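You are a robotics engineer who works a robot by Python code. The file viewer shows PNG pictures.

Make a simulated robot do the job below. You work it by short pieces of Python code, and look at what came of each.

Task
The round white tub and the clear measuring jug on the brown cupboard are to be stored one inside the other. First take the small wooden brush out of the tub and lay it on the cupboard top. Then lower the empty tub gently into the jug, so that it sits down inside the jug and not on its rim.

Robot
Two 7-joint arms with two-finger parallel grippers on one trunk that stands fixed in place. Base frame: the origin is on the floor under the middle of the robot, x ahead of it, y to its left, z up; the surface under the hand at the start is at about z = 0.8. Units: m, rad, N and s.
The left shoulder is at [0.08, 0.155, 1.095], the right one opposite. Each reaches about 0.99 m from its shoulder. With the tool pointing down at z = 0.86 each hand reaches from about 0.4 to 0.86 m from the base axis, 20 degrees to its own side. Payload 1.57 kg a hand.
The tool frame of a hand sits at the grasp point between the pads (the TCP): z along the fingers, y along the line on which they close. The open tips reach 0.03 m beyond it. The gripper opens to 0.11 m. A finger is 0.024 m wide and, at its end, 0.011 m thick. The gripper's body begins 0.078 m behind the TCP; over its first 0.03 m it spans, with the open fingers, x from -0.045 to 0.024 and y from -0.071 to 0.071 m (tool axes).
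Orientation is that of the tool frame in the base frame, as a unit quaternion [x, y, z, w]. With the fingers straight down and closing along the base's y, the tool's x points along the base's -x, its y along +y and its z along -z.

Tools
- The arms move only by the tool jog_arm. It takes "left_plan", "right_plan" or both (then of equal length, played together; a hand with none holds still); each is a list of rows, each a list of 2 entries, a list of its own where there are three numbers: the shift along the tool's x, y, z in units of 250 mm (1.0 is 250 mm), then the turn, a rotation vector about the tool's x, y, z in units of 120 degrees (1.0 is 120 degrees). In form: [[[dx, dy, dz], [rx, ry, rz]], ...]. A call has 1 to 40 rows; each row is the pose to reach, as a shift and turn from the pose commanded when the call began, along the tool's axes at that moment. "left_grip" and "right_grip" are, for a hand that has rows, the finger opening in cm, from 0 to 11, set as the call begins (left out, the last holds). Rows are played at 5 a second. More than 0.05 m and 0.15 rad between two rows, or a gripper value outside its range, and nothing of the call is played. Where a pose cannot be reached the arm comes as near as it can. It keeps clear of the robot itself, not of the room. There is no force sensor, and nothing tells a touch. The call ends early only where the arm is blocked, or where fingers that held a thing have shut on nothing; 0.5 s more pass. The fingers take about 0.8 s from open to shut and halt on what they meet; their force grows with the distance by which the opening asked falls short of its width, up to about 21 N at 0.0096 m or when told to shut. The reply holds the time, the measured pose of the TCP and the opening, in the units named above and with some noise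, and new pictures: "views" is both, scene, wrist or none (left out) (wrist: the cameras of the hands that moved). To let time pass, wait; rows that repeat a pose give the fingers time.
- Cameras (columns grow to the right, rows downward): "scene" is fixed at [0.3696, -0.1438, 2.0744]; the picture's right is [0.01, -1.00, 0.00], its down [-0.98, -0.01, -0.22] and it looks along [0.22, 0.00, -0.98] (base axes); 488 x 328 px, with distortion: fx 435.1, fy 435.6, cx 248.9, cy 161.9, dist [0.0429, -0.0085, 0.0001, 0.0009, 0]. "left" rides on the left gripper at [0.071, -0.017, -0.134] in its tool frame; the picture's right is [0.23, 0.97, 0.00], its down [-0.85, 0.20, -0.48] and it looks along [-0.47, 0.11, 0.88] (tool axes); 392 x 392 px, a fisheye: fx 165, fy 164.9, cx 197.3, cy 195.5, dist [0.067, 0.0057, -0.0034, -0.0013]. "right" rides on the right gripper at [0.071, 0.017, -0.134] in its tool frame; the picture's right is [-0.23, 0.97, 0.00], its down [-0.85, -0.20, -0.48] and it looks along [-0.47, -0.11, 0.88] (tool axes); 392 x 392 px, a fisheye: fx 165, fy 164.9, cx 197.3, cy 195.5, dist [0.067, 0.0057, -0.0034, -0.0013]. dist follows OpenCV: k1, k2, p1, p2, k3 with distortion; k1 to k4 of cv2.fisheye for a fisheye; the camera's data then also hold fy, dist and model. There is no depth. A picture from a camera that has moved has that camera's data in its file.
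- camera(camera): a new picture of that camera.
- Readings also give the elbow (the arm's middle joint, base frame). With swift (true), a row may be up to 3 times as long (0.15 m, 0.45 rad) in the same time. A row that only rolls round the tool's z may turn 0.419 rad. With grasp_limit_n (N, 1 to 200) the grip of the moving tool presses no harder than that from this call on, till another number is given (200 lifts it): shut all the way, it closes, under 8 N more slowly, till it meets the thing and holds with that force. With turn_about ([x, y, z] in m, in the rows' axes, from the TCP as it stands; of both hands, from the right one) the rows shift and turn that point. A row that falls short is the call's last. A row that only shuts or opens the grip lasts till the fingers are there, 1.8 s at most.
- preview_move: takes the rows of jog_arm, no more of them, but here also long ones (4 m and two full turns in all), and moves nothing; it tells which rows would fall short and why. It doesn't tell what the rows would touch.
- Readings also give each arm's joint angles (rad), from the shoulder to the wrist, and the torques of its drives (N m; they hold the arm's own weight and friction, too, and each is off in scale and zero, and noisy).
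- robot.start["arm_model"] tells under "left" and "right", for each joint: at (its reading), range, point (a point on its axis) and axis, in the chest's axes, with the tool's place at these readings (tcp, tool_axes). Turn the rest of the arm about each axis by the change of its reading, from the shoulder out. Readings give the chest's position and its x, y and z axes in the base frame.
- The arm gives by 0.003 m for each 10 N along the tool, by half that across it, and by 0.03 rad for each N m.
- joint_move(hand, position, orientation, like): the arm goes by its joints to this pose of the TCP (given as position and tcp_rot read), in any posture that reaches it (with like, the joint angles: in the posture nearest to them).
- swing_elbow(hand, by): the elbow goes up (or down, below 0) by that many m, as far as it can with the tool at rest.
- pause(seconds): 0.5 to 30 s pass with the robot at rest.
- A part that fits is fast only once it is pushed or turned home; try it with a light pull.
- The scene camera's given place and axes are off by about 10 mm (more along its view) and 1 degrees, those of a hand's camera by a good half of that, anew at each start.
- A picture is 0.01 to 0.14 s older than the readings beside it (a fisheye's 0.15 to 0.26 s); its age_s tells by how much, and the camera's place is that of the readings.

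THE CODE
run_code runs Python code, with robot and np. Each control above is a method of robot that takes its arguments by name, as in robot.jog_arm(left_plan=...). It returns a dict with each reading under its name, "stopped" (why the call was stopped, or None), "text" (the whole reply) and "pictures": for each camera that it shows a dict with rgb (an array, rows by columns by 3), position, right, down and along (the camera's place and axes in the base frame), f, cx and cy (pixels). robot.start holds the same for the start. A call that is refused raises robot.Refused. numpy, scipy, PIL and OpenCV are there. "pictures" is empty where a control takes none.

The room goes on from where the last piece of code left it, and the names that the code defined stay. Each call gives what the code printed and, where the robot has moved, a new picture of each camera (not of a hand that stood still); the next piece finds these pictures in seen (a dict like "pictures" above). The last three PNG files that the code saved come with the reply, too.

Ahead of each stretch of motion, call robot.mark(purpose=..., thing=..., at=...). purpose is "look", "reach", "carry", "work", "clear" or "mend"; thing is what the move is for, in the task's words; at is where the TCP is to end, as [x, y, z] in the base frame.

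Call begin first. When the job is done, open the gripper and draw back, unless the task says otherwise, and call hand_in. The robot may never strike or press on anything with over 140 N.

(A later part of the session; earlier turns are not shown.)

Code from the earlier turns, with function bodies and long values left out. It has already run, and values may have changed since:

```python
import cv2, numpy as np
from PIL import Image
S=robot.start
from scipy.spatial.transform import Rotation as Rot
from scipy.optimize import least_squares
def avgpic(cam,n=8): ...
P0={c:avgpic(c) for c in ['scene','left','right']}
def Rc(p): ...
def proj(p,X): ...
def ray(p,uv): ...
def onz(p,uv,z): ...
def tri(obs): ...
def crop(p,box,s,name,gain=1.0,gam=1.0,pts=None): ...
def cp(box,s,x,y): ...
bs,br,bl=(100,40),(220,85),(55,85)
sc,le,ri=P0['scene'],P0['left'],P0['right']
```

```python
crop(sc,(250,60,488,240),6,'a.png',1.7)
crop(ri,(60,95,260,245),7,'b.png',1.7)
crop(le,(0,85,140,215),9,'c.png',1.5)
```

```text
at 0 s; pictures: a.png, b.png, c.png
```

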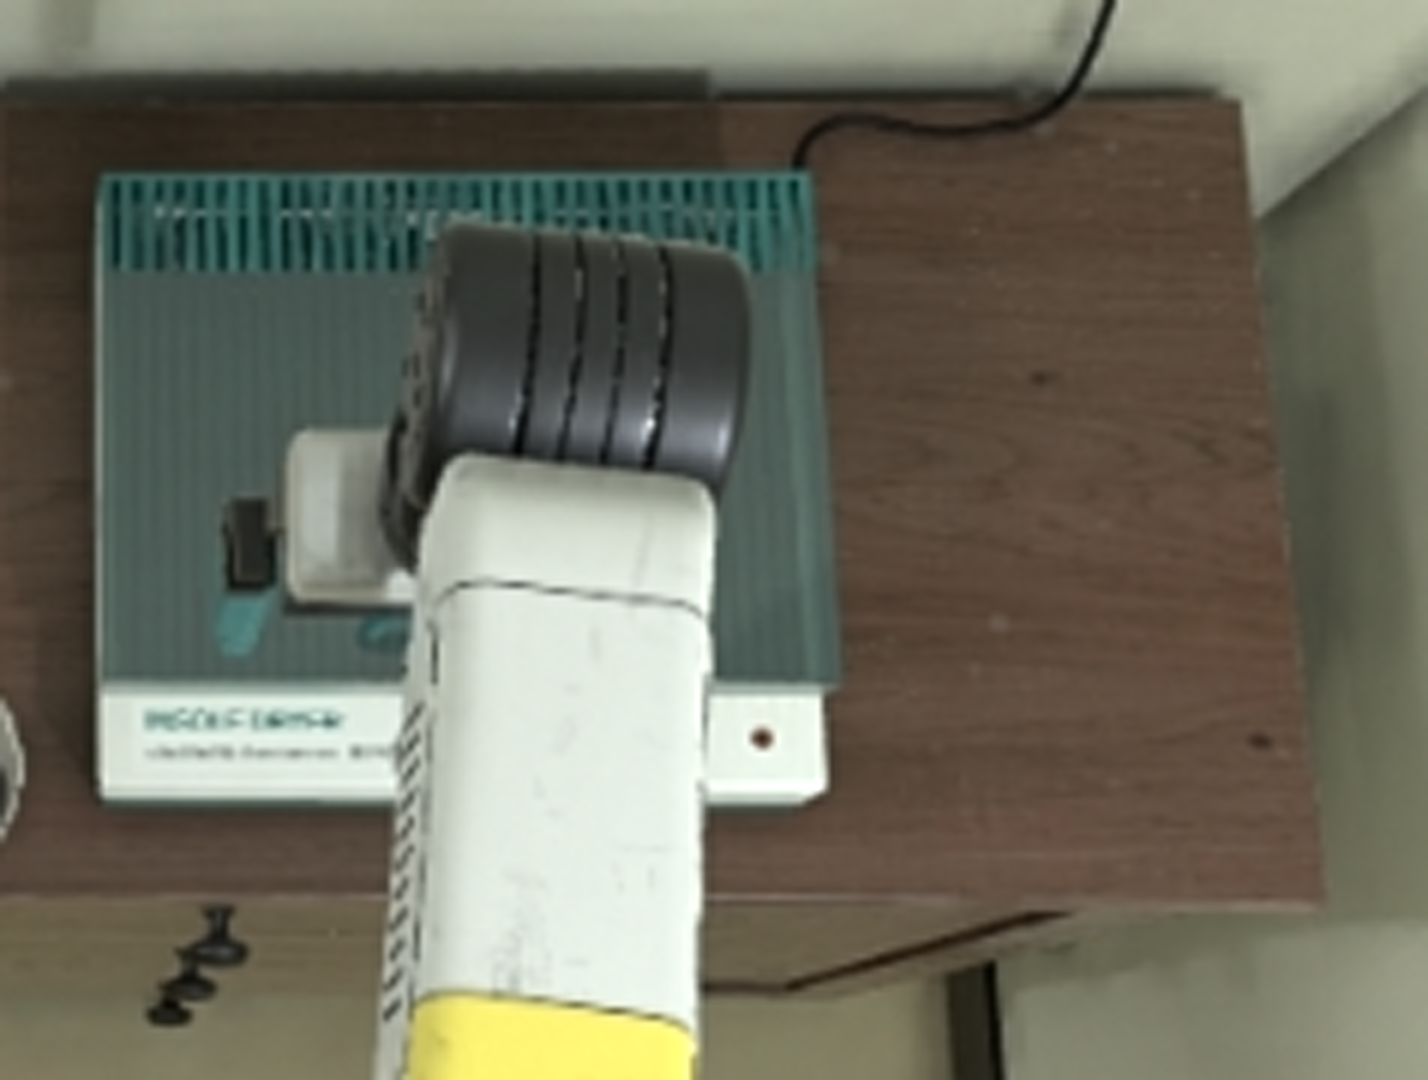

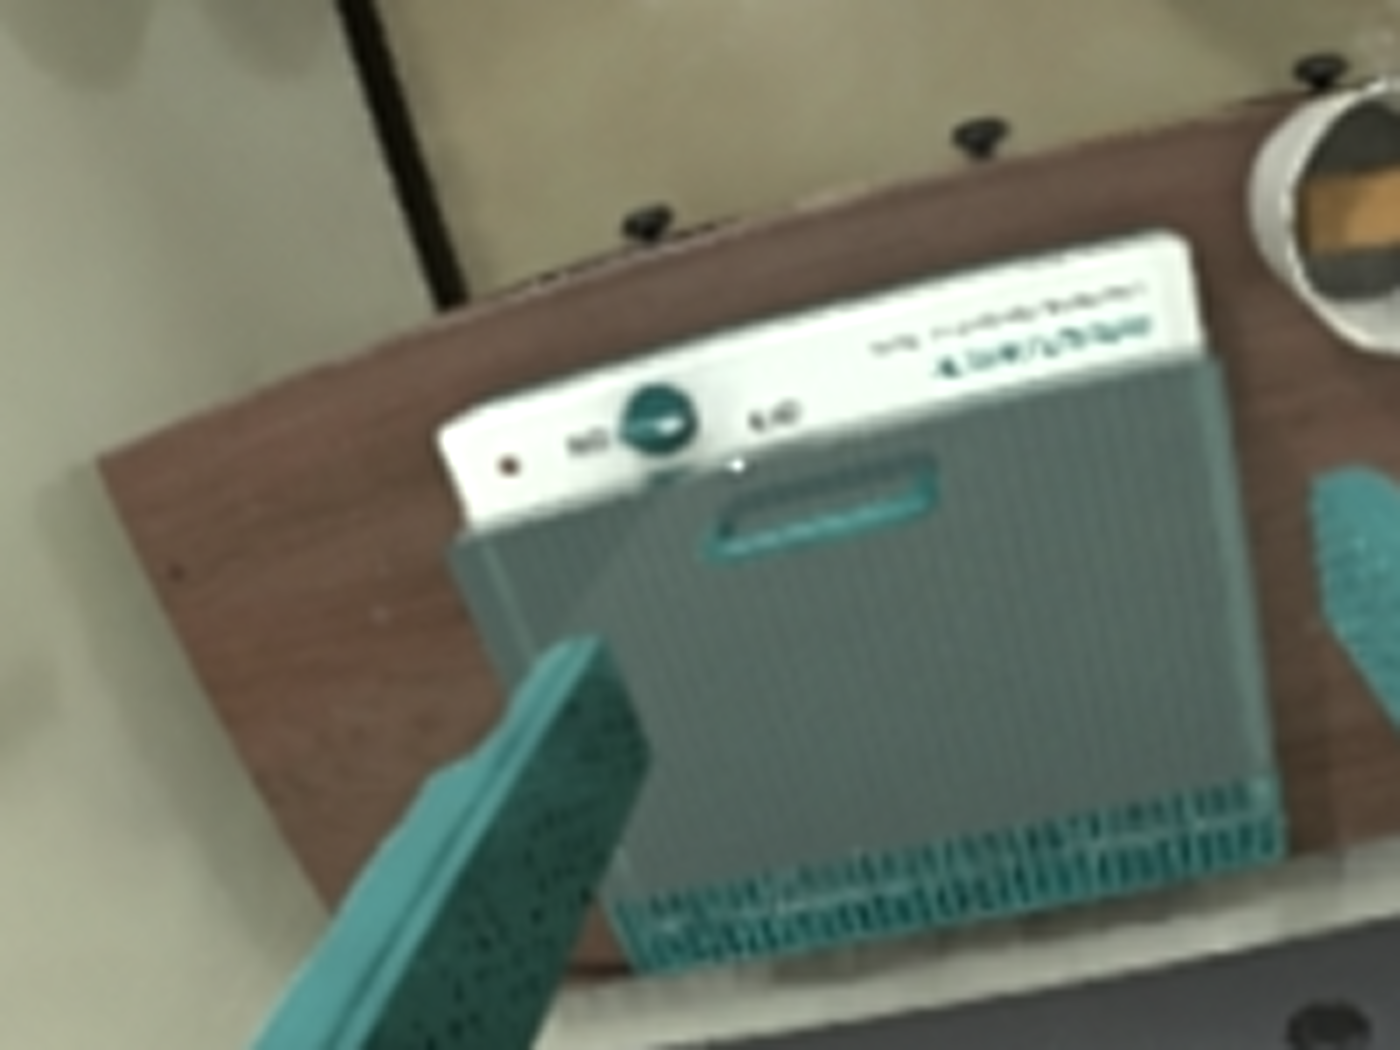

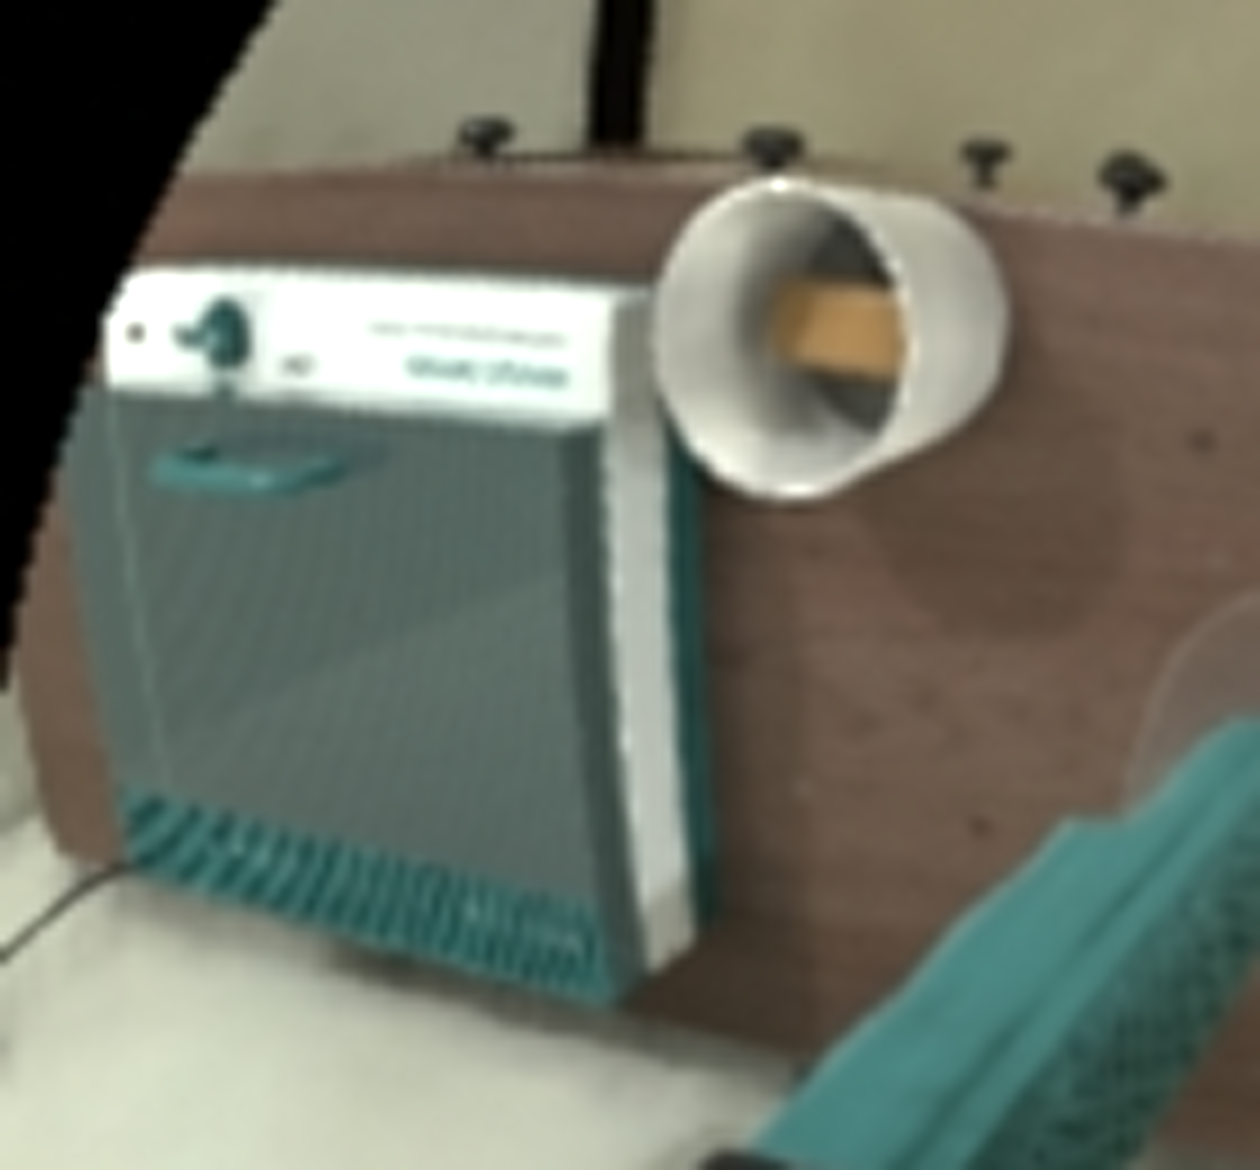

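```python
V={'s0':(sc,'scene'),'l0':(le,'left'),'r0':(ri,'right')}
def C(box,s,L): return np.array([cp(box,s,*q) for q in L])
PT=[] # (name, view, uv)
def addp(view,box,s,**kw):
    for k,v in kw.items(): PT.append((k,view,cp(box,s,*v)))
addp('s0',(105,115),7,t_k1=(583,471),t_k2=(804,56),t_c1=(52,663),t_w1=(559,365),t_w2=(1016,60))
addp('r0',(230,95),9,t_k1=(546,288),t_k2=(604,625),t_c1=(971,60),t_c2=(944,680))
addp('l0',(65,95),9,t_k1=(616,351),t_k2=(395,736),t_w1=(631,469),t_w2=(219,695))
addp('l0',(55,85),7,t_c1=(1012,268))
PT=[p for p in PT if p[0]!='t_c2']
addp('s0',(250,60),6,t_k3=(1259,741),t_w3=(998,622),t_c3=(1324,904),led=(762,738))
addp('r0',(60,95),7,t_k3=(176,573),t_w3=(380,613),t_c3=(95,461),led=(509,465))
addp('l0',(0,85),9,led=(135,331))
CI=[] # (circle, view, uvs)
CI+=[('tubrim','s0',C((205,160),18,[(520,155),(380,186),(260,272),(188,382),(153,510),(173,630),(250,745),(340,820),(460,866),(560,873),(700,822),(820,690),(873,520),(840,378),(775,270),(650,177)]))]
CI+=[('tubrim','r0',C((232,100),18,[(545,118),(440,137),(330,210),(245,330),(210,440),(235,605),(310,715),(410,790),(540,812),(720,765),(820,650),(866,490),(850,345),(770,212),(680,148)]))]
CI+=[('tubrim','l0',C((66,98),18,[(370,135),(280,160),(185,235),(133,370),(130,490),(170,630),(270,725),(400,748),(520,705),(615,570),(636,460),(600,295),(520,185)]))]
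CI+=[('tubfloor','s0',C((205,160),18,[(540,305),(400,333),(300,422),(248,560),(270,700),(830,570),(780,420),(680,335)]))]
CI+=[('tubfloor','r0',C((232,100),18,[(480,185),(560,255),(590,570),(500,650),(400,685)]))]
CI+=[('tubfloor','l0',C((66,98),18,[(450,240),(470,570),(530,620)]))]
CI+=[('tubbase','r0',C((232,100),18,[(240,195),(155,280),(115,400),(130,520),(180,600)]))]
CI+=[('tubbase','l0',C((66,98),18,[(720,185),(790,270),(828,400),(808,520),(750,600)]))]
CI+=[('jugrim','s0',C((105,115),14,[(580,176),(440,208),(340,272),(278,365),(257,470),(330,683),(400,732),(540,766),(670,740),(770,675),(830,582),(690,200)]))]
CI+=[('jugrim','l0',C((118,136),15,[(430,214),(310,236),(200,315),(145,420),(560,255),(660,335),(746,520),(725,640),(660,735),(570,785),(480,802),(400,792)]))]
CI+=[('jugrim','r0',C((295,120),14,[(608,202),(530,265),(480,345),(540,682),(760,600)]))]
CI+=[('jugbase','s0',C((105,115),14,[(720,412),(600,445),(520,530),(490,640),(510,730),(620,845),(720,860),(830,825),(915,730),(945,620),(925,530),(820,435)]))]
CI+=[('jugbase','l0',C((118,136),15,[(590,116),(700,150),(770,235),(795,320),(630,522),(500,490),(420,410),(390,320),(490,140)]))]
CI+=[('jugbase','r0',C((295,120),14,[(300,140),(200,185),(140,280),(128,360),(180,462),(260,490),(350,430),(405,320),(400,215)]))]
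addp('s0',(205,160),18,b_a=(300,452),b_b=(752,453),b_c=(750,655),b_d=(297,645))
addp('r0',(232,100),18,b_a=(655,510),b_d=(640,325),b_b=(275,565),b_c=(260,375))
addp('l0',(66,98),18,b_b=(355,480),b_c=(370,320))
def corr(p,d):
    q=dict(p); R=Rc(p); R2=Rot.from_rotvec(d[3:]).as_matrix()@R
    q['position']=p['position']+d[:3]@R; q['right'],q['down'],q['along']=R2; return q
par=dict(scene=np.zeros(6),left=np.zeros(6),right=np.zeros(6),zt=np.array([.8]),tub=np.array([.567,-.09]),jug=np.array([.664,.144]),
 tubrim=np.array([.055,.09]),tubfloor=np.array([.046,.003]),tubbase=np.array([.048,0.001]),jugrim=np.array([.058,.15]),jugbase=np.array([.048,.003]))
def circ(P,n,N=90):
    c=P[n[:3]]; r,h=P[n]; a=np.linspace(0,2*np.pi,N,endpoint=False)
    return np.c_[c[0]+r*np.cos(a),c[1]+r*np.sin(a),np.full(N,P['zt'][0]+h)]
def getpt(P,n):
    if n.startswith('t_'): return np.r_[P[n],P['zt']]
    if n.startswith('b_'): return np.r_[P[n],P['zt']+P['bh']]
    return P[n]
EXTRA=[]
def solve(par):
    par=dict(par); par.setdefault('bh',np.array([.04]))
    for n,v,uv in PT:
        if n not in par:
            X=onz(V[v][0],uv,.8 if n[:2]=='t_' else .84)[0]; par[n]=X[:2] if n[:2] in('t_','b_') else X
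    keys=list(par); idx=np.cumsum([0]+[len(par[k]) for k in keys])
    un=lambda x:{k:x[idx[i]:idx[i+1]] for i,k in enumerate(keys)}
    def res(x,lab=False):
        P=un(x); r=[];L=[]
        cams={v:corr(p,P[c]+(P['d_'+v] if 'd_'+v in P else 0)) for v,(p,c) in V.items()}
        for n,v,uv in PT: r.append((proj(cams[v],getpt(P,n))[0]-uv)/(.6 if n[:2]=='b_' else .35)); L.append((n,v))
        for n,v,uv in CI:
            z=P['zt'][0]+P[n][1]; c=P[n[:3]]
            f=lambda u:np.linalg.norm(onz(cams[v],u,z)[:,:2]-c,axis=1)-P[n][0]
            e=f(uv); g=np.hypot(f(uv+[.1,0])-e,f(uv+[0,.1])-e)/.1
            r.append(e/g/.4); L.append((n,v))
        r.append(P['scene']/[.007,.007,.012,.012,.012,.012]);L.append('ps')
        for c in('left','right'): r.append(P[c]/[.004,.004,.006,.007,.007,.007]);L.append(c)
        for k in P:
            if k.startswith('d_'): r.append(P[k]/[.0005,.0005,.0005,.002,.002,.002]);L.append(k)
        r.append(np.array([(P['tubfloor'][1]-.003)/.003,(P['tubbase'][1]-.001)/.002,(P['jugbase'][1]-.003)/.003]));L.append('h')
        for f in EXTRA: r.append(f(P,cams));L.append('x')
        return list(zip(L,r)) if lab else np.concatenate(r)
    o=least_squares(res,np.concatenate([par[k] for k in keys]),loss='soft_l1',f_scale=2,x_scale=.001)
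    sd=un(np.sqrt(np.diag(np.linalg.pinv(o.jac.T@o.jac))))
    return un(o.x),sd,res(o.x,True)
par,sd,rs=solve(par)
np.set_printoptions(precision=4,suppress=True,linewidth=150)
for k in par: print(k,par[k],sd[k])
for l,r in rs: print(l,r.round(1))
```

```text
scene [-0.0053 -0.0066  0.0005  0.0008  0.0071 -0.0112] [0.0047 0.0048 0.0076 0.0038 0.0038 0.0048]
left [ 0.     -0.0022 -0.0015  0.0001 -0.0087  0.0002] [0.0037 0.0032 0.0043 0.004  0.0047 0.0044]
right [-0.0011  0.0004  0.0004 -0.0016 -0.0047 -0.0062] [0.0035 0.0032 0.0044 0.0044 0.0037 0.0044]
zt [0.8084] [0.0083]
tub [ 0.5697 -0.0836] [0.0037 0.0031]
jug [0.667  0.1521] [0.0042 0.0036]
tubrim [0.0551 0.0802] [0.0006 0.002 ]
tubfloor [0.0474 0.    ] [0.0007 0.0022]
tubbase [0.0514 0.0002] [0.0009 0.0019]
jugrim [0.0581 0.1414] [0.0007 0.0024]
jugbase [0.0486 0.0024] [0.0006 0.0016]
bh [0.034] [0.0027]
t_k1 [0.5997 0.0536] [0.0039 0.0033]
t_k2 [ 0.7817 -0.0343] [0.0051 0.0036]
t_c1 [0.5205 0.2717] [0.004  0.0045]
t_w1 [0.6457 0.0658] [0.0042 0.0034]
t_w2 [ 0.781  -0.1281] [0.0051 0.0038]
t_k3 [ 0.5972 -0.7384] [0.0052 0.0089]
t_w3 [ 0.6558 -0.619 ] [0.0051 0.0076]
t_c3 [ 0.5191 -0.7601] [0.0051 0.0091]
led [ 0.5867 -0.4819  0.874 ] [0.0044 0.0062 0.0088]
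b_a [ 0.5862 -0.0473] [0.004  0.0034]
b_b [ 0.585  -0.1186] [0.004  0.0035]
b_c [ 0.5529 -0.1172] [0.0038 0.0035]
b_d [ 0.5546 -0.0469] [0.0039 0.0034]
('t_k1', 's0') [0.8 0.7]
('t_k2', 's0') [-1.5  1.6]
('t_c1', 's0') [ 0.7 -0.8]
('t_w1', 's0') [0.4 0.3]
('t_w2', 's0') [-0.1  0.4]
('t_k1', 'r0') [1.9 0.6]
('t_k2', 'r0') [-72.4  42. ]
('t_c1', 'r0') [-0.4 -1.2]
('t_k1', 'l0') [-0.3  0.1]
('t_k2', 'l0') [ 1.  -0.3]
('t_w1', 'l0') [0.4 0.4]
('t_w2', 'l0') [-0.3  0.7]
('t_c1', 'l0') [1.2 0.3]
('t_k3', 's0') [0.2 0.1]
('t_w3', 's0') [0.3 0.5]
('t_c3', 's0') [-0.1 -0.6]
('led', 's0') [0.3 0.2]
('t_k3', 'r0') [ 0.5 -0. ]
('t_w3', 'r0') [0.7 0.5]
('t_c3', 'r0') [-0.6 -0.6]
('led', 'r0') [0.5 0.2]
('led', 'l0') [-0.1 -0.1]
('b_a', 's0') [ 0.2 -0.1]
('b_b', 's0') [-0.3  0.5]
('b_c', 's0') [-1.   0.4]
('b_d', 's0') [-0.   0.3]
('b_a', 'r0') [ 0.3 -0.1]
('b_d', 'r0') [0.  0.3]
('b_b', 'r0') [-0.2  0.2]
('b_c', 'r0') [-0.7  0.5]
('b_b', 'l0') [-0.1  0.5]
('b_c', 'l0') [-0.3 -0. ]
('tubrim', 's0') [ 0.  -0.4 -0.8 -0.7  0.5  0.4 -0.7 -0.3  0.4  1.3  0.9 -0.6 -0.3 -1.3 -0.8  0.3]
('tubrim', 'r0') [-0.2 -0.1 -0.6 -0.2  0.9  0.7 -0.   0.5  0.   1.7  0.9  0.  -0.  -0.1 -0.2]
('tubrim', 'l0') [-0.5 -1.  -0.3 -0.6 -0.1  1.5  1.  -0.8 -0.5 -0.1  0.3  0.2  0.5]
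('tubfloor', 's0') [-0.6  0.5  0.3  0.2 -0.1  0.3  0.6  0.2]
('tubfloor', 'r0') [ 0.3 -1.2  0.1 -0.6 -0.1]
('tubfloor', 'l0') [ 0.7 -0.7 -0.3]
('tubbase', 'r0') [-0.3  0.4  0.4  0.  -1. ]
('tubbase', 'l0') [ 0.3 -0.1  0.3  0.4 -0.4]
('jugrim', 's0') [ 0.1 -0.4  0.4 -0.  -1.   0.1 -0.3 -0.3 -0.   0.4 -0.6 -0.1]
('jugrim', 'l0') [ 0.3 -0.4 -0.3  0.3 -0.4 -0.4  1.1  0.7  0.8  0.1  0.  -0.4]
('jugrim', 'r0') [ 0.5  0.4  0.3 -1.9  1.6]
('jugbase', 's0') [-0.1  0.5 -0.1 -0.4 -0.8  0.8  0.7  0.6 -0.4  0.1  0.3 -0.6]
('jugbase', 'l0') [ 0.7  0.8 -0.3  0.   1.3  0.6  0.5  0.9  0.6]
('jugbase', 'r0') [-1.3 -2.1 -1.   0.1 -0.2  0.2 -1.9 -1.3 -0.3]
ps [-0.8 -0.9  0.   0.1  0.6 -0.9]
left [ 0.  -0.5 -0.2  0.  -1.2  0. ]
right [-0.3  0.1  0.1 -0.2 -0.7 -0.9]
h [-1.  -0.4 -0.2]
at 0 s; pictures: none, as the robot has not moved
```

```python
PT=[p for p in PT if not(p[0]=='t_k2' and p[1]=='r0')]
par,sd,rs=solve(par)
def show(keys=None):
    for k in par:
        if (keys is None and not k.startswith('t_')) or (keys and k in keys): print(k,par[k],sd[k])
show()
Rdown=Rot.from_quat([0,1,0,0])
def Ryaw(deg): return Rot.from_euler('z',deg,degrees=True)*Rdown
p0=np.array(S['left_position']);R0=Rot.from_quat(S['left_tcp_rot'])
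camT=R0.inv().apply(le['position']-p0); camR=Rc(le)@R0.as_matrix()
print(camT,camR)
def fake(p,R):
    q=dict(le); q['position']=p+R.apply(camT); q['right'],q['down'],q['along']=camR@R.as_matrix().T; return q
ims=[]
for p,y in [((.575,.15,1.12),-25),((.58,.10,1.06),-40),((.58,.05,1.04),-55),((.57,-.083,.96),-91)]:
    q=fake(np.array(p),Ryaw(y)); a=le['rgb'].copy()
    for n,col in [('jugrim',(255,0,0)),('jugbase',(255,255,0)),('tubrim',(0,255,0)),('tubfloor',(0,255,255))]:
        for u in proj(q,circ(par,n)): cv2.circle(a,(int(u[0]),int(u[1])),1,col,-1)
    ims.append(a)
Image.fromarray(np.vstack([np.hstack(ims[:2]),np.hstack(ims[2:])])).save('a.png')
crop(le,(50,150,330,300),5,'b.png',1.5)
cmd=[p0.copy(),R0]
def rows(poses):
    p,R=cmd
    return [[list(R.inv().apply(np.array(q)-p)/.25),list((R.inv()*Q).as_rotvec()/np.radians(120))] for q,Q in poses]
r=robot.preview_move(left_plan=rows([((.58,.1,1.06),Ryaw(-40)),((.57,-.083,.96),Ryaw(-91)),((.57,-.083,.85),Ryaw(-91)),((.57,-.083,1.05),Ryaw(-91)),((.667,.152,1.06),Ryaw(-91)),((.667,.152,.93),Ryaw(-91))]))
print(r['text'])
print(robot.camera(camera='left')['text'])
```

```text
scene [-0.0056 -0.0054 -0.0003 -0.0005  0.0062 -0.0116] [0.0047 0.0047 0.0076 0.0037 0.0038 0.0047]
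left [-0.0001 -0.0023 -0.0018  0.0013 -0.0087  0.0001] [0.0037 0.0032 0.0043 0.004  0.0046 0.0044]
right [-0.0009  0.0008  0.001  -0.002  -0.0039 -0.0057] [0.0035 0.0032 0.0044 0.0044 0.0036 0.0044]
zt [0.8065] [0.0083]
tub [ 0.5701 -0.0841] [0.0037 0.0031]
jug [0.6677 0.1518] [0.0042 0.0036]
tubrim [0.0551 0.0817] [0.0006 0.0019]
tubfloor [0.0476 0.0008] [0.0007 0.0021]
tubbase [0.0511 0.0004] [0.0009 0.0018]
jugrim [0.0583 0.1423] [0.0007 0.0024]
jugbase [0.0487 0.0032] [0.0006 0.0016]
bh [0.0355] [0.0027]
led [ 0.587  -0.4829  0.8732] [0.0044 0.0062 0.0088]
b_a [ 0.5866 -0.0479] [0.004  0.0034]
b_b [ 0.5854 -0.1191] [0.004  0.0035]
b_c [ 0.5533 -0.1177] [0.0038 0.0035]
b_d [ 0.555  -0.0474] [0.0039 0.0034]
[ 0.0713 -0.0155 -0.1342] [[ 0.2277  0.9736  0.0023]
 [-0.8546  0.2011 -0.4786]
 [-0.4664  0.107   0.878 ]]
every row is in reach
taken
at 0 s; pictures: scene, a.png, b.png
```

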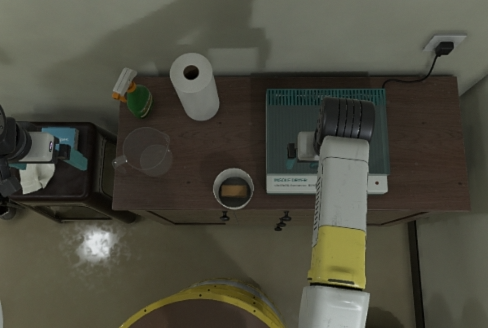

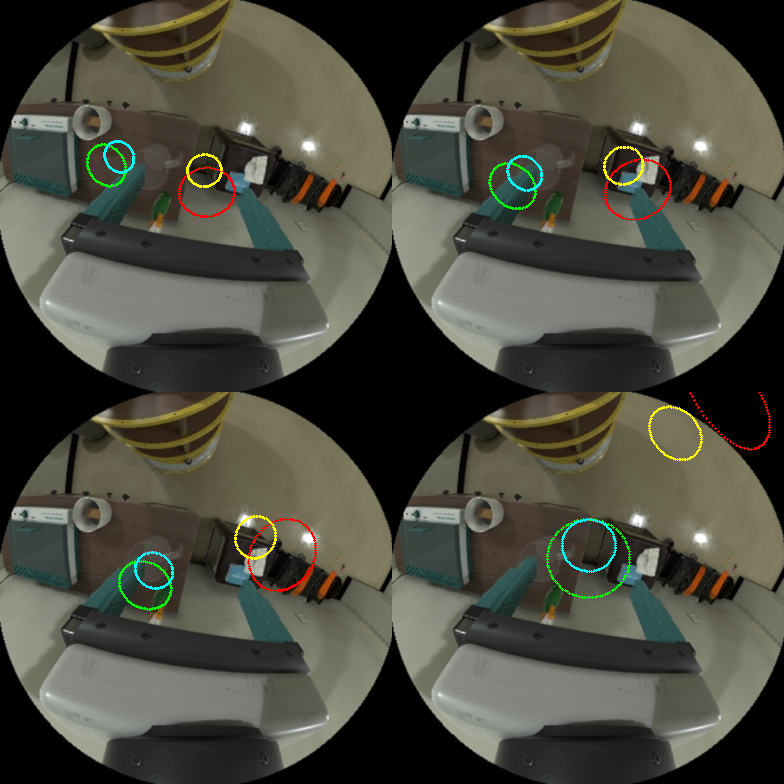

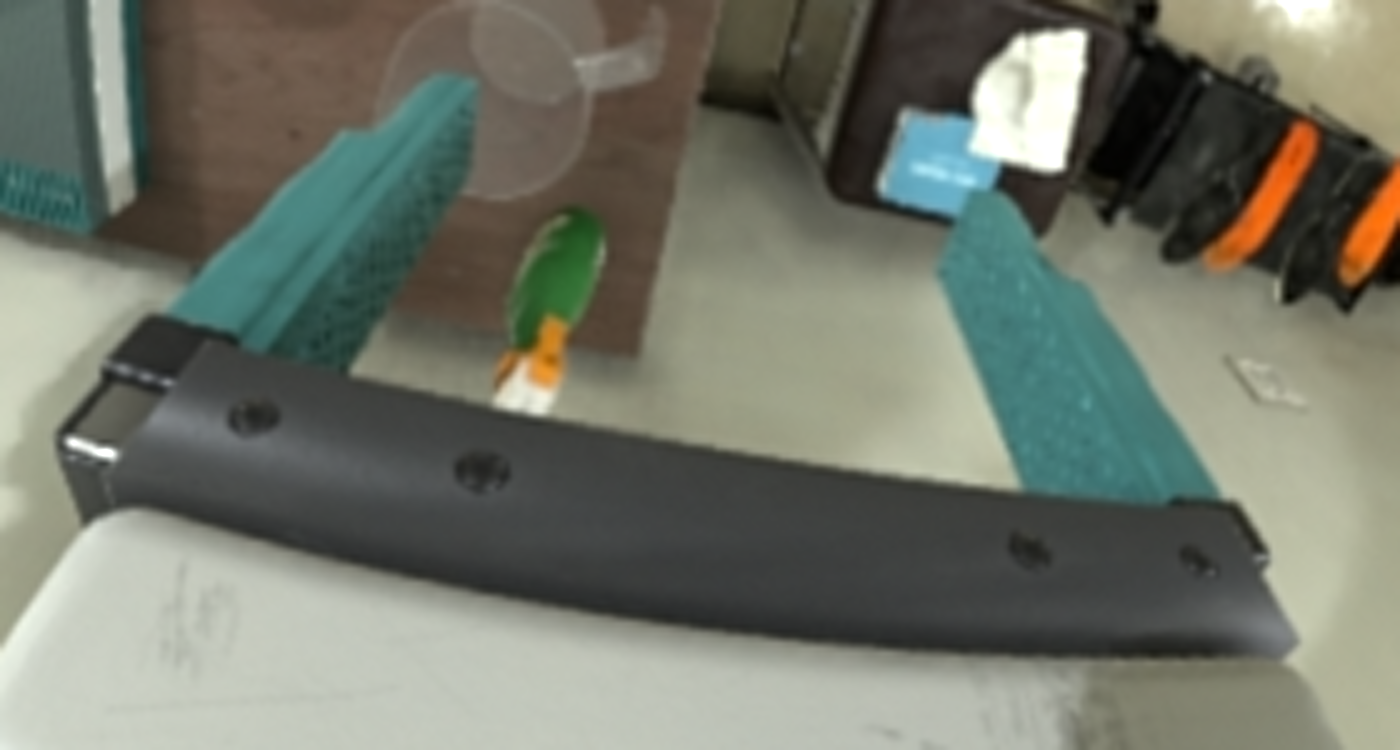

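```python
def toolcam(p0_=np.array([.071,-.017,-.134]),d=None):
    q=dict(le); q['position']=p0_; q['right'],q['down'],q['along']=Rc(le)@Rdown.as_matrix()
    return corr(q,par['left'] if d is None else d)
tc=toolcam()
def onx(p,uv,x):
    d=ray(p,uv); t=(x-p['position'][0])/d[:,0]; return p['position']+d*t[:,None]
print(onx(tc,C((50,150),5,[(476,80),(432,73),(372,130),(340,130),(280,190),(170,312),(270,355)]),.012))
print(onx(tc,C((50,150),5,[(972,192),(1008,195),(1060,278),(1088,288),(1160,400),(1220,498),(1140,503)]),.012))
from scipy.spatial.transform import Slerp
from scipy.interpolate import PchipInterpolator, CubicSpline
cmd=[le['position']-Rdown.apply([.071,-.017,-.134]),Rdown]; print(cmd[0])
def ease(n):
    t=np.arange(1,n+1)/n; return .5*t+.5*(3*t**2-2*t**3)
def line(p,R,n):
    s=ease(n); sl=Slerp([0,1],Rot.concatenate([cmd[1],R]))
    return [(cmd[0]+(np.array(p)-cmd[0])*u,sl(min(u,1))) for u in s]
def go(poses,grip=None,**kw):
    global last
    if grip is not None: kw['left_grip']=grip
    last=r=robot.jog_arm(left_plan=rows(poses),**kw)
    cmd[0]=np.array(poses[-1][0],float);cmd[1]=poses[-1][1]
    print('stopped',r['stopped'],'cmd',cmd[0],'pos',r['left_position'],'roterr',(Rot.from_quat(r['left_tcp_rot'])*cmd[1].inv()).as_rotvec(),'w',r['left_grip_width'],'tq',r['left_joint torques'],'t',r['clock'])
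    return r
robot.mark(purpose='reach',thing='small wooden brush',at=[.57,-.083,.848])
r=go(line([.577,.125,1.09],Ryaw(-28),7))
print(r['text'])
l1=avgpic('left'); s1=avgpic('scene'); r1=avgpic('right')
print(l1['position'],cmd[0]+cmd[1].apply([.071,-.017,-.134]))
def model(P=None):
    P=P or par
    return [(circ(P,n),c) for n,c in [('jugrim',(255,0,0)),('jugbase',(255,255,0)),('tubrim',(0,255,0)),('tubfloor',(0,255,255)),('tubbase',(255,0,255))]]+[(np.array([getpt(P,n) for n in P if n[:2] in('t_','b_')]),(0,0,255))]
crop(corr(l1,par['left']),(20,60,330,260),5,'a.png',1.5,pts=model())
```

```text
[[ 0.012  -0.0574  0.024 ]
 [ 0.012  -0.0666  0.0232]
 [ 0.012  -0.0669 -0.0084]
 [ 0.012  -0.0719 -0.0108]
 [ 0.012  -0.0714 -0.034 ]
 [ 0.012  -0.0703 -0.0656]
 [ 0.012  -0.0556 -0.0684]]
[[ 0.012   0.0494  0.0209]
 [ 0.012   0.0591  0.0241]
 [ 0.012   0.0588 -0.0108]
 [ 0.012   0.0643 -0.0124]
 [ 0.012   0.0643 -0.0448]
 [ 0.012   0.0644 -0.0659]
 [ 0.012   0.0495 -0.0683]]
[0.5619 0.2699 1.2413]
stopped None cmd [0.577 0.125 1.09 ] pos [0.5758, 0.1246, 1.089] roterr [0.0029 0.0034 0.0041] w 0.1098 tq [-3.31, -25.33, 1.82, -7.44, 0.01, 0.1, -0.12] t 2.6
clock: 2.6
left_position: [0.5758, 0.1246, 1.089]
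left_tcp_rot: [0.24, 0.971, 0.001, -0.002]
left_grip_width: 0.1098
left_joint angles: [-0.065, 0.351, 0.096, 1.695, -0.215, 1.131, -0.236]
left_joint torques: [-3.31, -25.33, 1.82, -7.44, 0.01, 0.1, -0.12]
left_elbow: [0.2526, 0.1976, 1.447]
right_position: [0.5709, -0.2735, 1.2188]
right_tcp_rot: [0.0, 1.0, 0.0, -0.002]
right_grip_width: 0.1101
right_joint angles: [0.082, 0.269, -0.047, 1.37, -0.147, 1.484, -0.115]
right_joint torques: [-1.99, -10.77, 0.42, -6.18, 0.43, 0.27, -0.08]
right_elbow: [0.2201, -0.2272, 1.4553]
left joints allow a turn about the tool's z of: [2.967, -4.363]
chest position: [0.0829, -0.0019, 1.0941]
chest axes: [[1.0, 0.0, -0.0031], [0.0, 1.0, 0.0003], [0.0031, -0.0003, 1.0]]
[0.5055 0.1419 1.2224] [0.5063 0.1433 1.224 ]
at 3 s; pictures: scene, left, a.png
```

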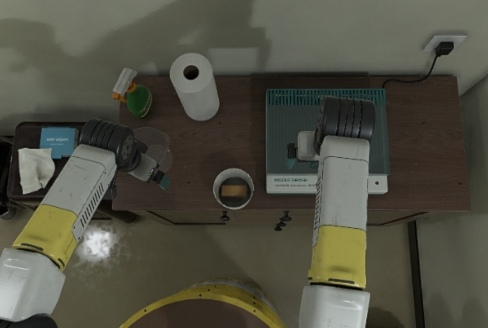

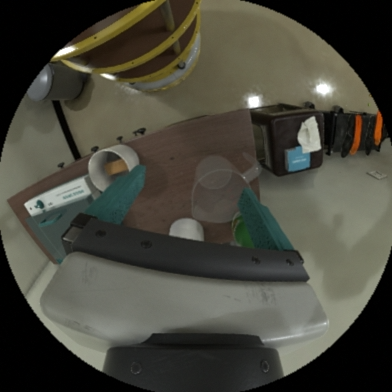

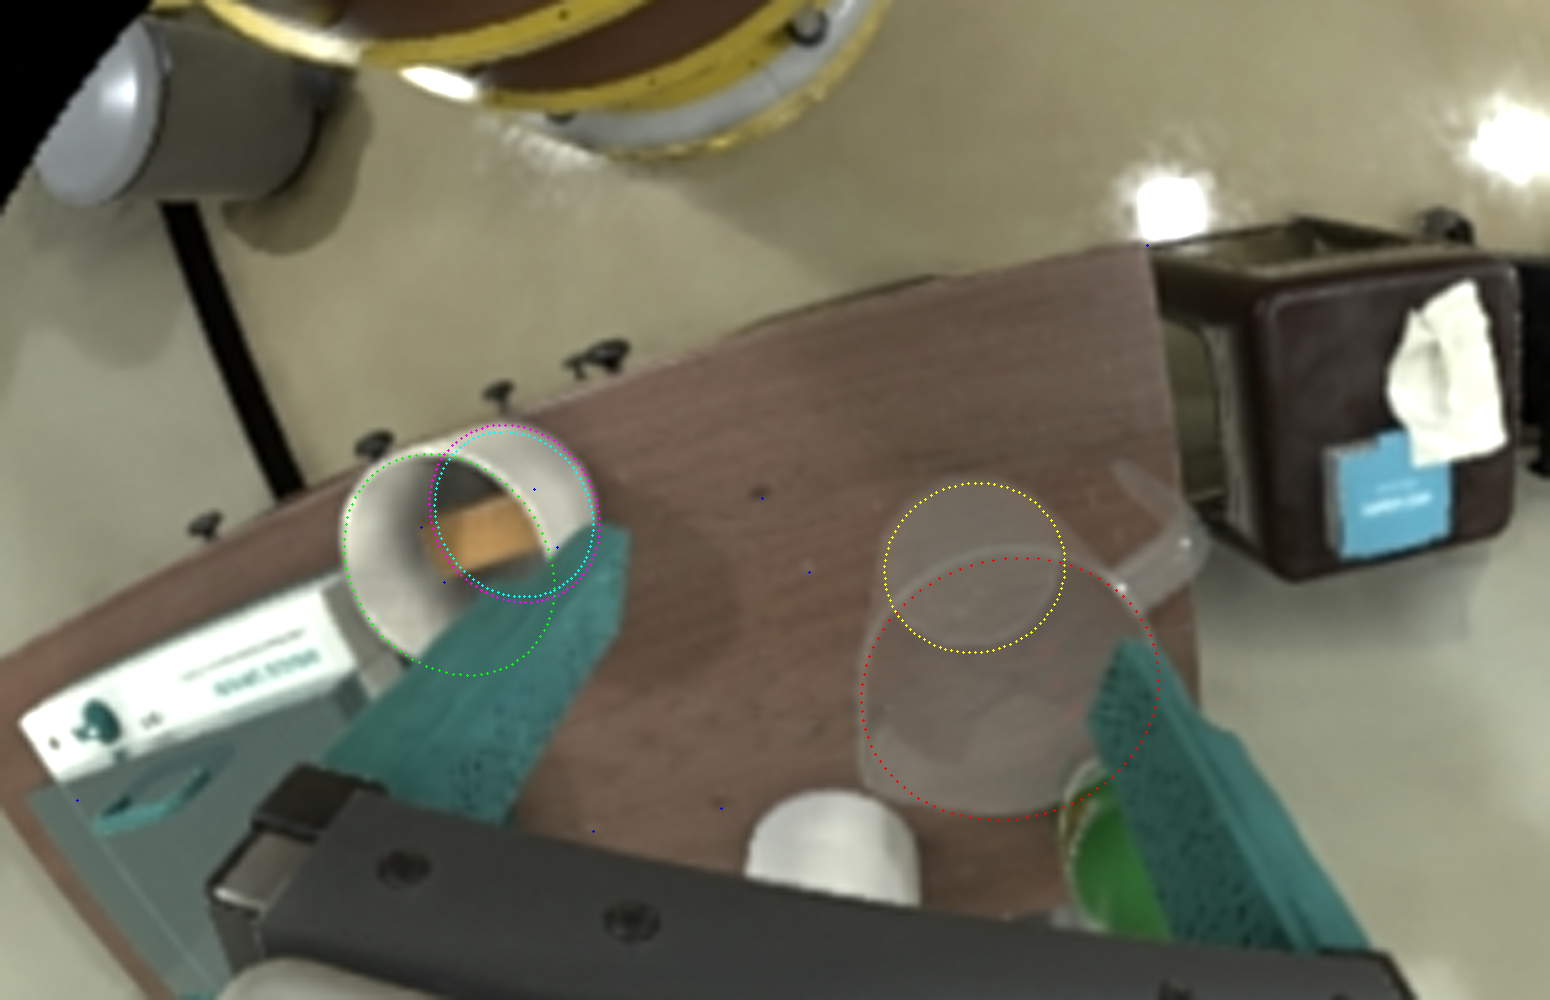

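```python
crop(l1,(180,145,270,232),13,'a.png',2.2,1.8)
crop(l1,(80,135,180,235),11,'b.png',1.6)
crop(l1,(225,175,305,260),13,'c.png',1.8)
```

```text
at 3 s; pictures: a.png, b.png, c.png
```

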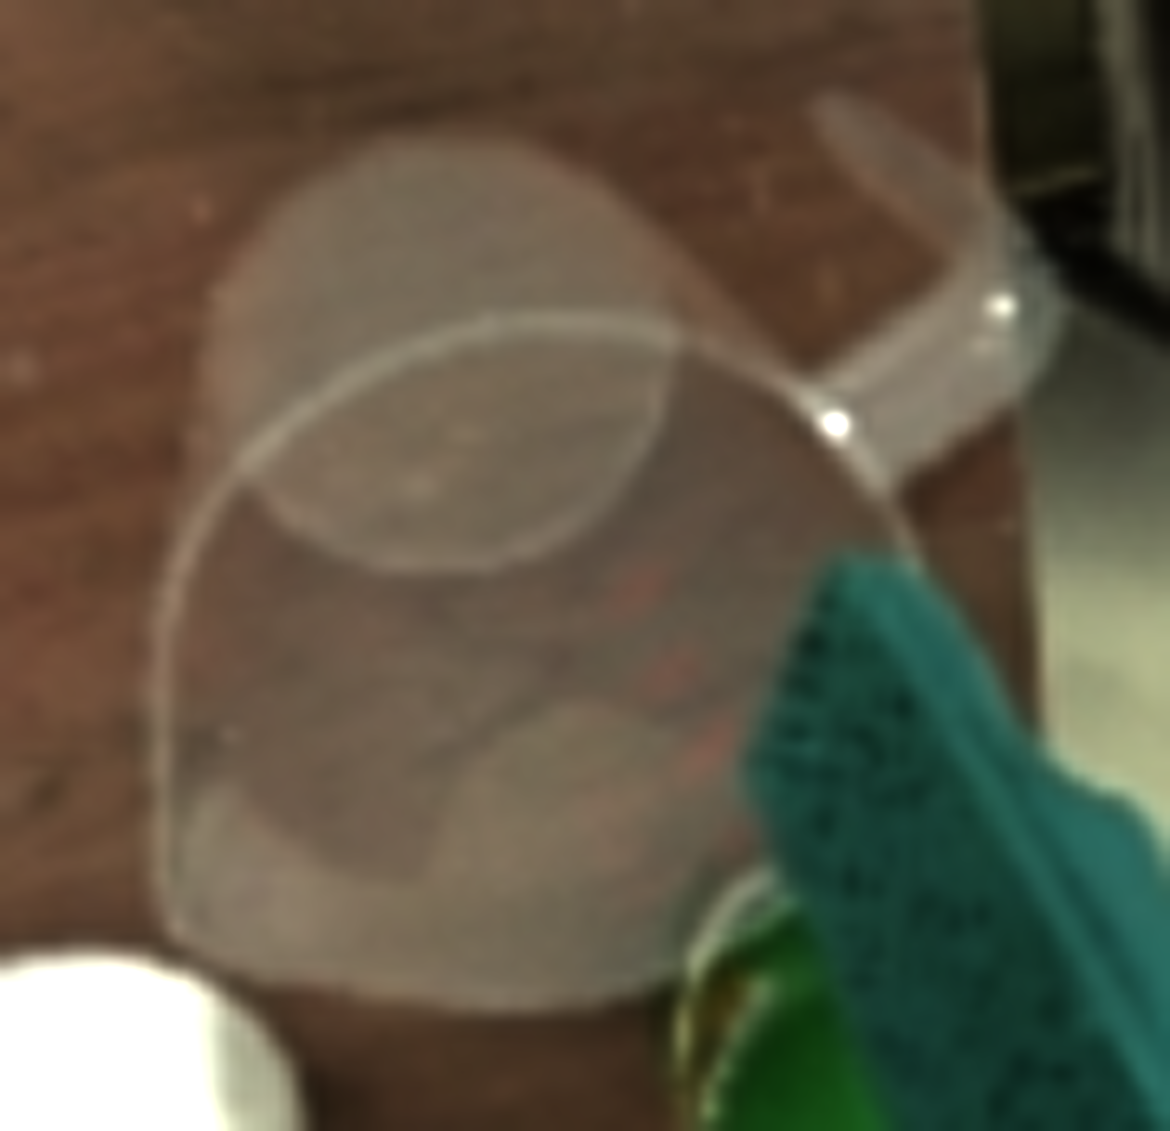

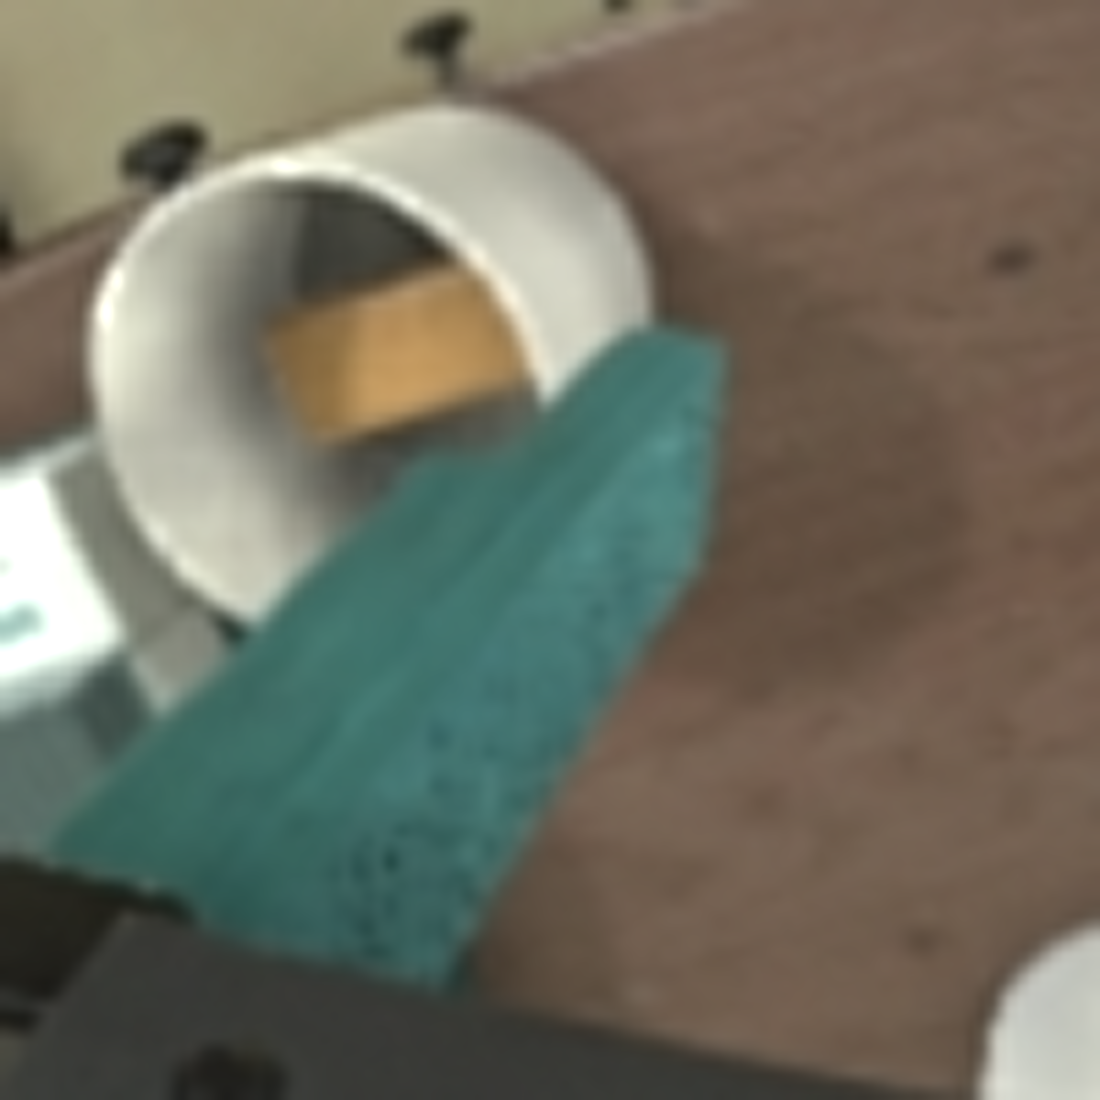

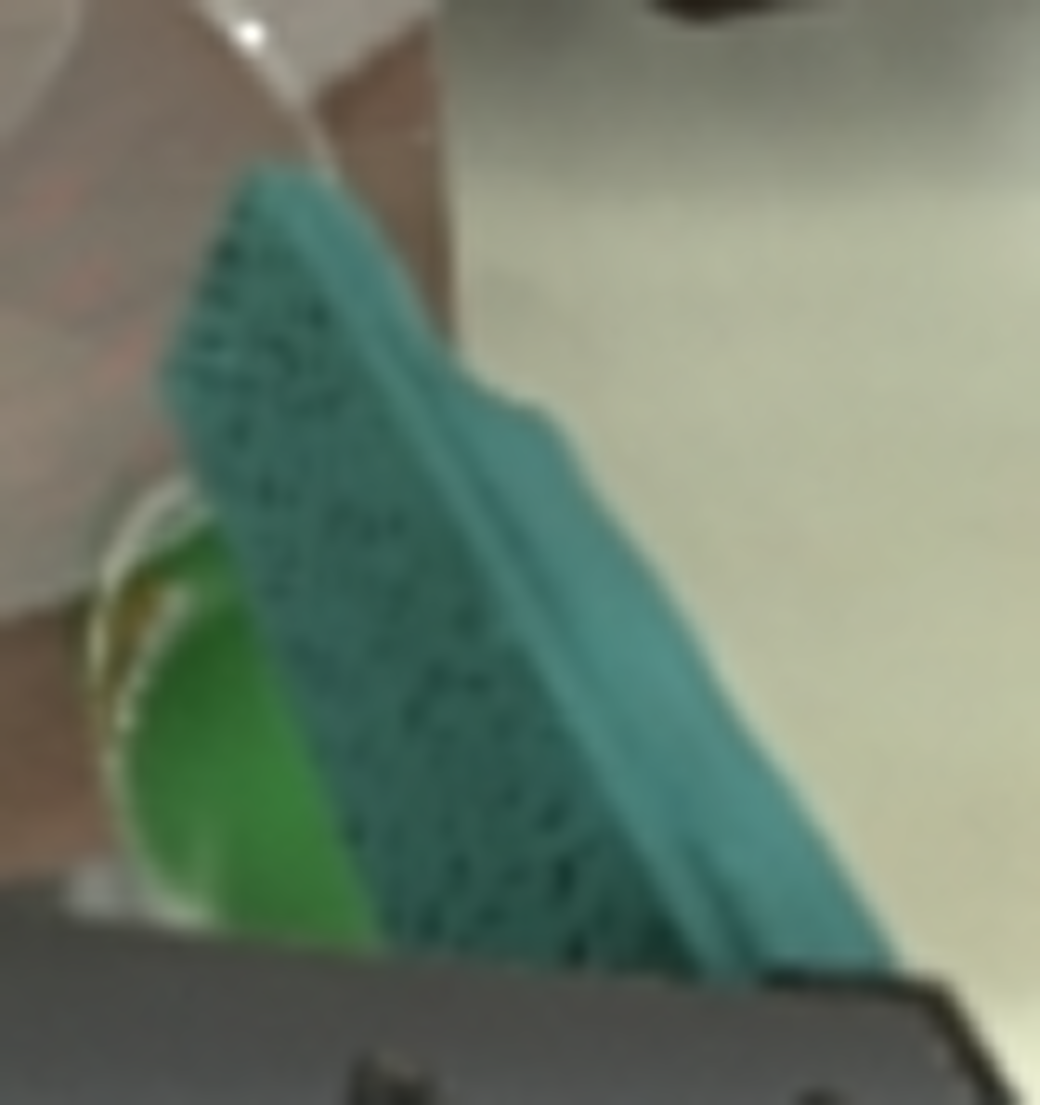

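```python
V['l1']=(l1,'left'); par['d_l1']=np.zeros(6); par['d_l0']=np.zeros(6)
CI+=[('jugrim','l1',C((180,145),13,[(560,322),(430,342),(320,402),(240,472),(180,570),(165,650),(680,335),(780,382),(875,478),(905,540),(520,1005),(620,990),(420,1000)]))]
CI+=[('jugbase','l1',C((180,145),13,[(450,132),(350,155),(550,160),(620,210),(675,350),(645,460),(570,537),(450,574),(350,557),(270,505)]))]
CI+=[('tubrim','l1',C((80,135),11,[(290,166),(200,192),(130,260),(103,330),(103,430),(145,530),(210,598),(380,188),(460,245),(515,320),(547,385)]))]
CI+=[('tubbase','l1',C((80,135),11,[(470,106),(550,138),(610,195),(645,265)]))]
CI+=[('tubfloor','l1',C((80,135),11,[(302,215),(294,275)]))]
addp('l1',(80,135),11,t_k1=(1011,257),t_k2=(920,941),t_w2=(633,992),b_c=(262,330),b_b=(320,450))
addp('l1',(180,145),13,t_w1=(18,368))
addp('l1',(20,60),5,t_c1=(1146,244),led=(55,743))
# finger marks in tool frame: (point, uv, sigma)
FP=[((.012,-.055,.03),cp((80,135),11,728,345)),((-.012,-.055,.03),cp((80,135),11,703,567)),((.012,.055,.03),cp((225,175),13,245,165)),((-.012,.055,.03),cp((225,175),13,160,375))]
FL=[((-.012,-.055),C((80,135),11,[(600,722),(530,840),(465,975)])),((-.012,.055),C((225,175),13,[(235,550),(305,730),(380,930)])),
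    ((.012,-.055),C((50,150),5,[(270,355),(350,237)])),((.012,.055),C((225,175),13,[(700,965),(520,635),(400,420)]))]
def fing(P,cams):
    t=toolcam(d=P['left']); r=[]
    for X,uv in FP:
        X=np.array(X)+[0,0,P['ftip'][0]]; r+=list((proj(t,X)[0]-uv)/.8)
    for (x,y),uvs in FL:
        Lp=proj(t,np.c_[np.full(200,x),np.full(200,y),np.linspace(-.09,.03,200)])
        for uv in uvs:
            i=min(np.argmin(np.linalg.norm(Lp-uv,axis=1)),198); tt=Lp[i+1]-Lp[i]; tt/=np.linalg.norm(tt); e=uv-Lp[i]; r.append((tt[0]*e[1]-tt[1]*e[0])/.8)
    r.append(P['ftip'][0]/.001)
    return np.array(r)
par['ftip']=np.zeros(1); EXTRA[:]=[fing]
par,sd,rs=solve(par); show()
for l,r in rs:
    if np.abs(r).max()>1.8 or l=='x': print(l,r.round(1))
```

```text
scene [-0.0063 -0.006  -0.004   0.0017  0.0067 -0.0114] [0.0044 0.0042 0.0049 0.0034 0.0034 0.0039]
left [ 0.0019 -0.0037 -0.002   0.0011 -0.0139 -0.003 ] [0.0006 0.0008 0.0013 0.0029 0.0033 0.0034]
right [-0.0005 -0.0012  0.0033 -0.0042 -0.0033 -0.0053] [0.0026 0.0024 0.0021 0.0041 0.0031 0.0036]
zt [0.7986] [0.0033]
tub [ 0.5689 -0.0825] [0.0014 0.0016]
jug [0.6671 0.1555] [0.0014 0.0009]
tubrim [0.0554 0.0833] [0.0003 0.0014]
tubfloor [0.048  0.0009] [0.0006 0.002 ]
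tubbase [0.0513 0.0006] [0.0008 0.0018]
jugrim [0.0588 0.1443] [0.0004 0.0017]
jugbase [0.0491 0.0031] [0.0003 0.0014]
bh [0.036] [0.0021]
led [ 0.5867 -0.4857  0.8626] [0.0028 0.0039 0.0038]
b_a [ 0.5855 -0.0458] [0.0019 0.002 ]
b_b [ 0.5846 -0.1173] [0.0018 0.002 ]
b_c [ 0.5521 -0.1165] [0.0017 0.0021]
b_d [ 0.5536 -0.0453] [0.0019 0.002 ]
d_l1 [-0.0001  0.     -0.      0.     -0.0002 -0.001 ] [0.0005 0.0005 0.0005 0.0017 0.0016 0.0017]
d_l0 [ 0.     -0.      0.      0.     -0.0003  0.0012] [0.0005 0.0005 0.0005 0.0016 0.0016 0.0017]
ftip [-0.0001] [0.001]
('jugrim', 'r0') [ 0.4  0.5  0.4 -2.   1.1]
('jugbase', 'l0') [ 0.5  0.7 -0.2  0.2  1.8  0.9  0.7  0.9  0.4]
('jugbase', 'r0') [-1.2 -2.2 -1.2 -0.1 -0.4  0.  -1.9 -1.3 -0.1]
left [ 0.5 -0.9 -0.3  0.2 -2.  -0.4]
x [-0.1 -0.3  0.3 -0.5  0.5 -0.8 -0.1  1.1 -0.6 -0.5  0.8  0.9  0.7  0.5  0.6 -0.9 -0.3 -0.5 -0.4 -0.1]
at 3 s; pictures: none, as the robot has not moved
```

```python
from math import comb
def bez(ctrl,R,n,rot_end=1.0):
    P=np.array([cmd[0]]+[np.array(c,float) for c in ctrl]); m=len(P)-1
    t=np.linspace(0,1,400); B=sum(comb(m,i)*((1-t)**(m-i)*t**i)[:,None]*P[i] for i in range(m+1))
    s=np.r_[0,np.cumsum(np.linalg.norm(np.diff(B,axis=0),axis=1))]; s/=s[-1]
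    sl=Slerp([0,1],Rot.concatenate([cmd[1],R]))
    return [(np.array([np.interp(u,s,B[:,k]) for k in range(3)]),sl(min(u/rot_end,1))) for u in ease(n)]
robot.mark(purpose='reach',thing='small wooden brush',at=[.569,-.0815,.843])
go(bez([[.569,-.0815,1.02],[.569,-.0815,.94]],Ryaw(-91),10),grip=5.4)
l2=avgpic('left'); s2=avgpic('scene'); r2=avgpic('right')
crop(corr(l2,par['left']),(130,105,270,245),8,'a.png',1.5,pts=model())
crop(l2,(40,20,370,260),4,'b.png',1.6)
crop(r2,(200,50,370,200),7,'c.png',1.6)
```

```text
stopped None cmd [ 0.569  -0.0815  0.94  ] pos [0.565, -0.0844, 0.9401] roterr [ 0.0028 -0.      0.0005] w 0.0539 tq [-4.35, -31.21, 3.37, -6.14, 0.02, -0.05, 0.0] t 5.1
at 5 s; pictures: scene, left, a.png, b.png, c.png
```

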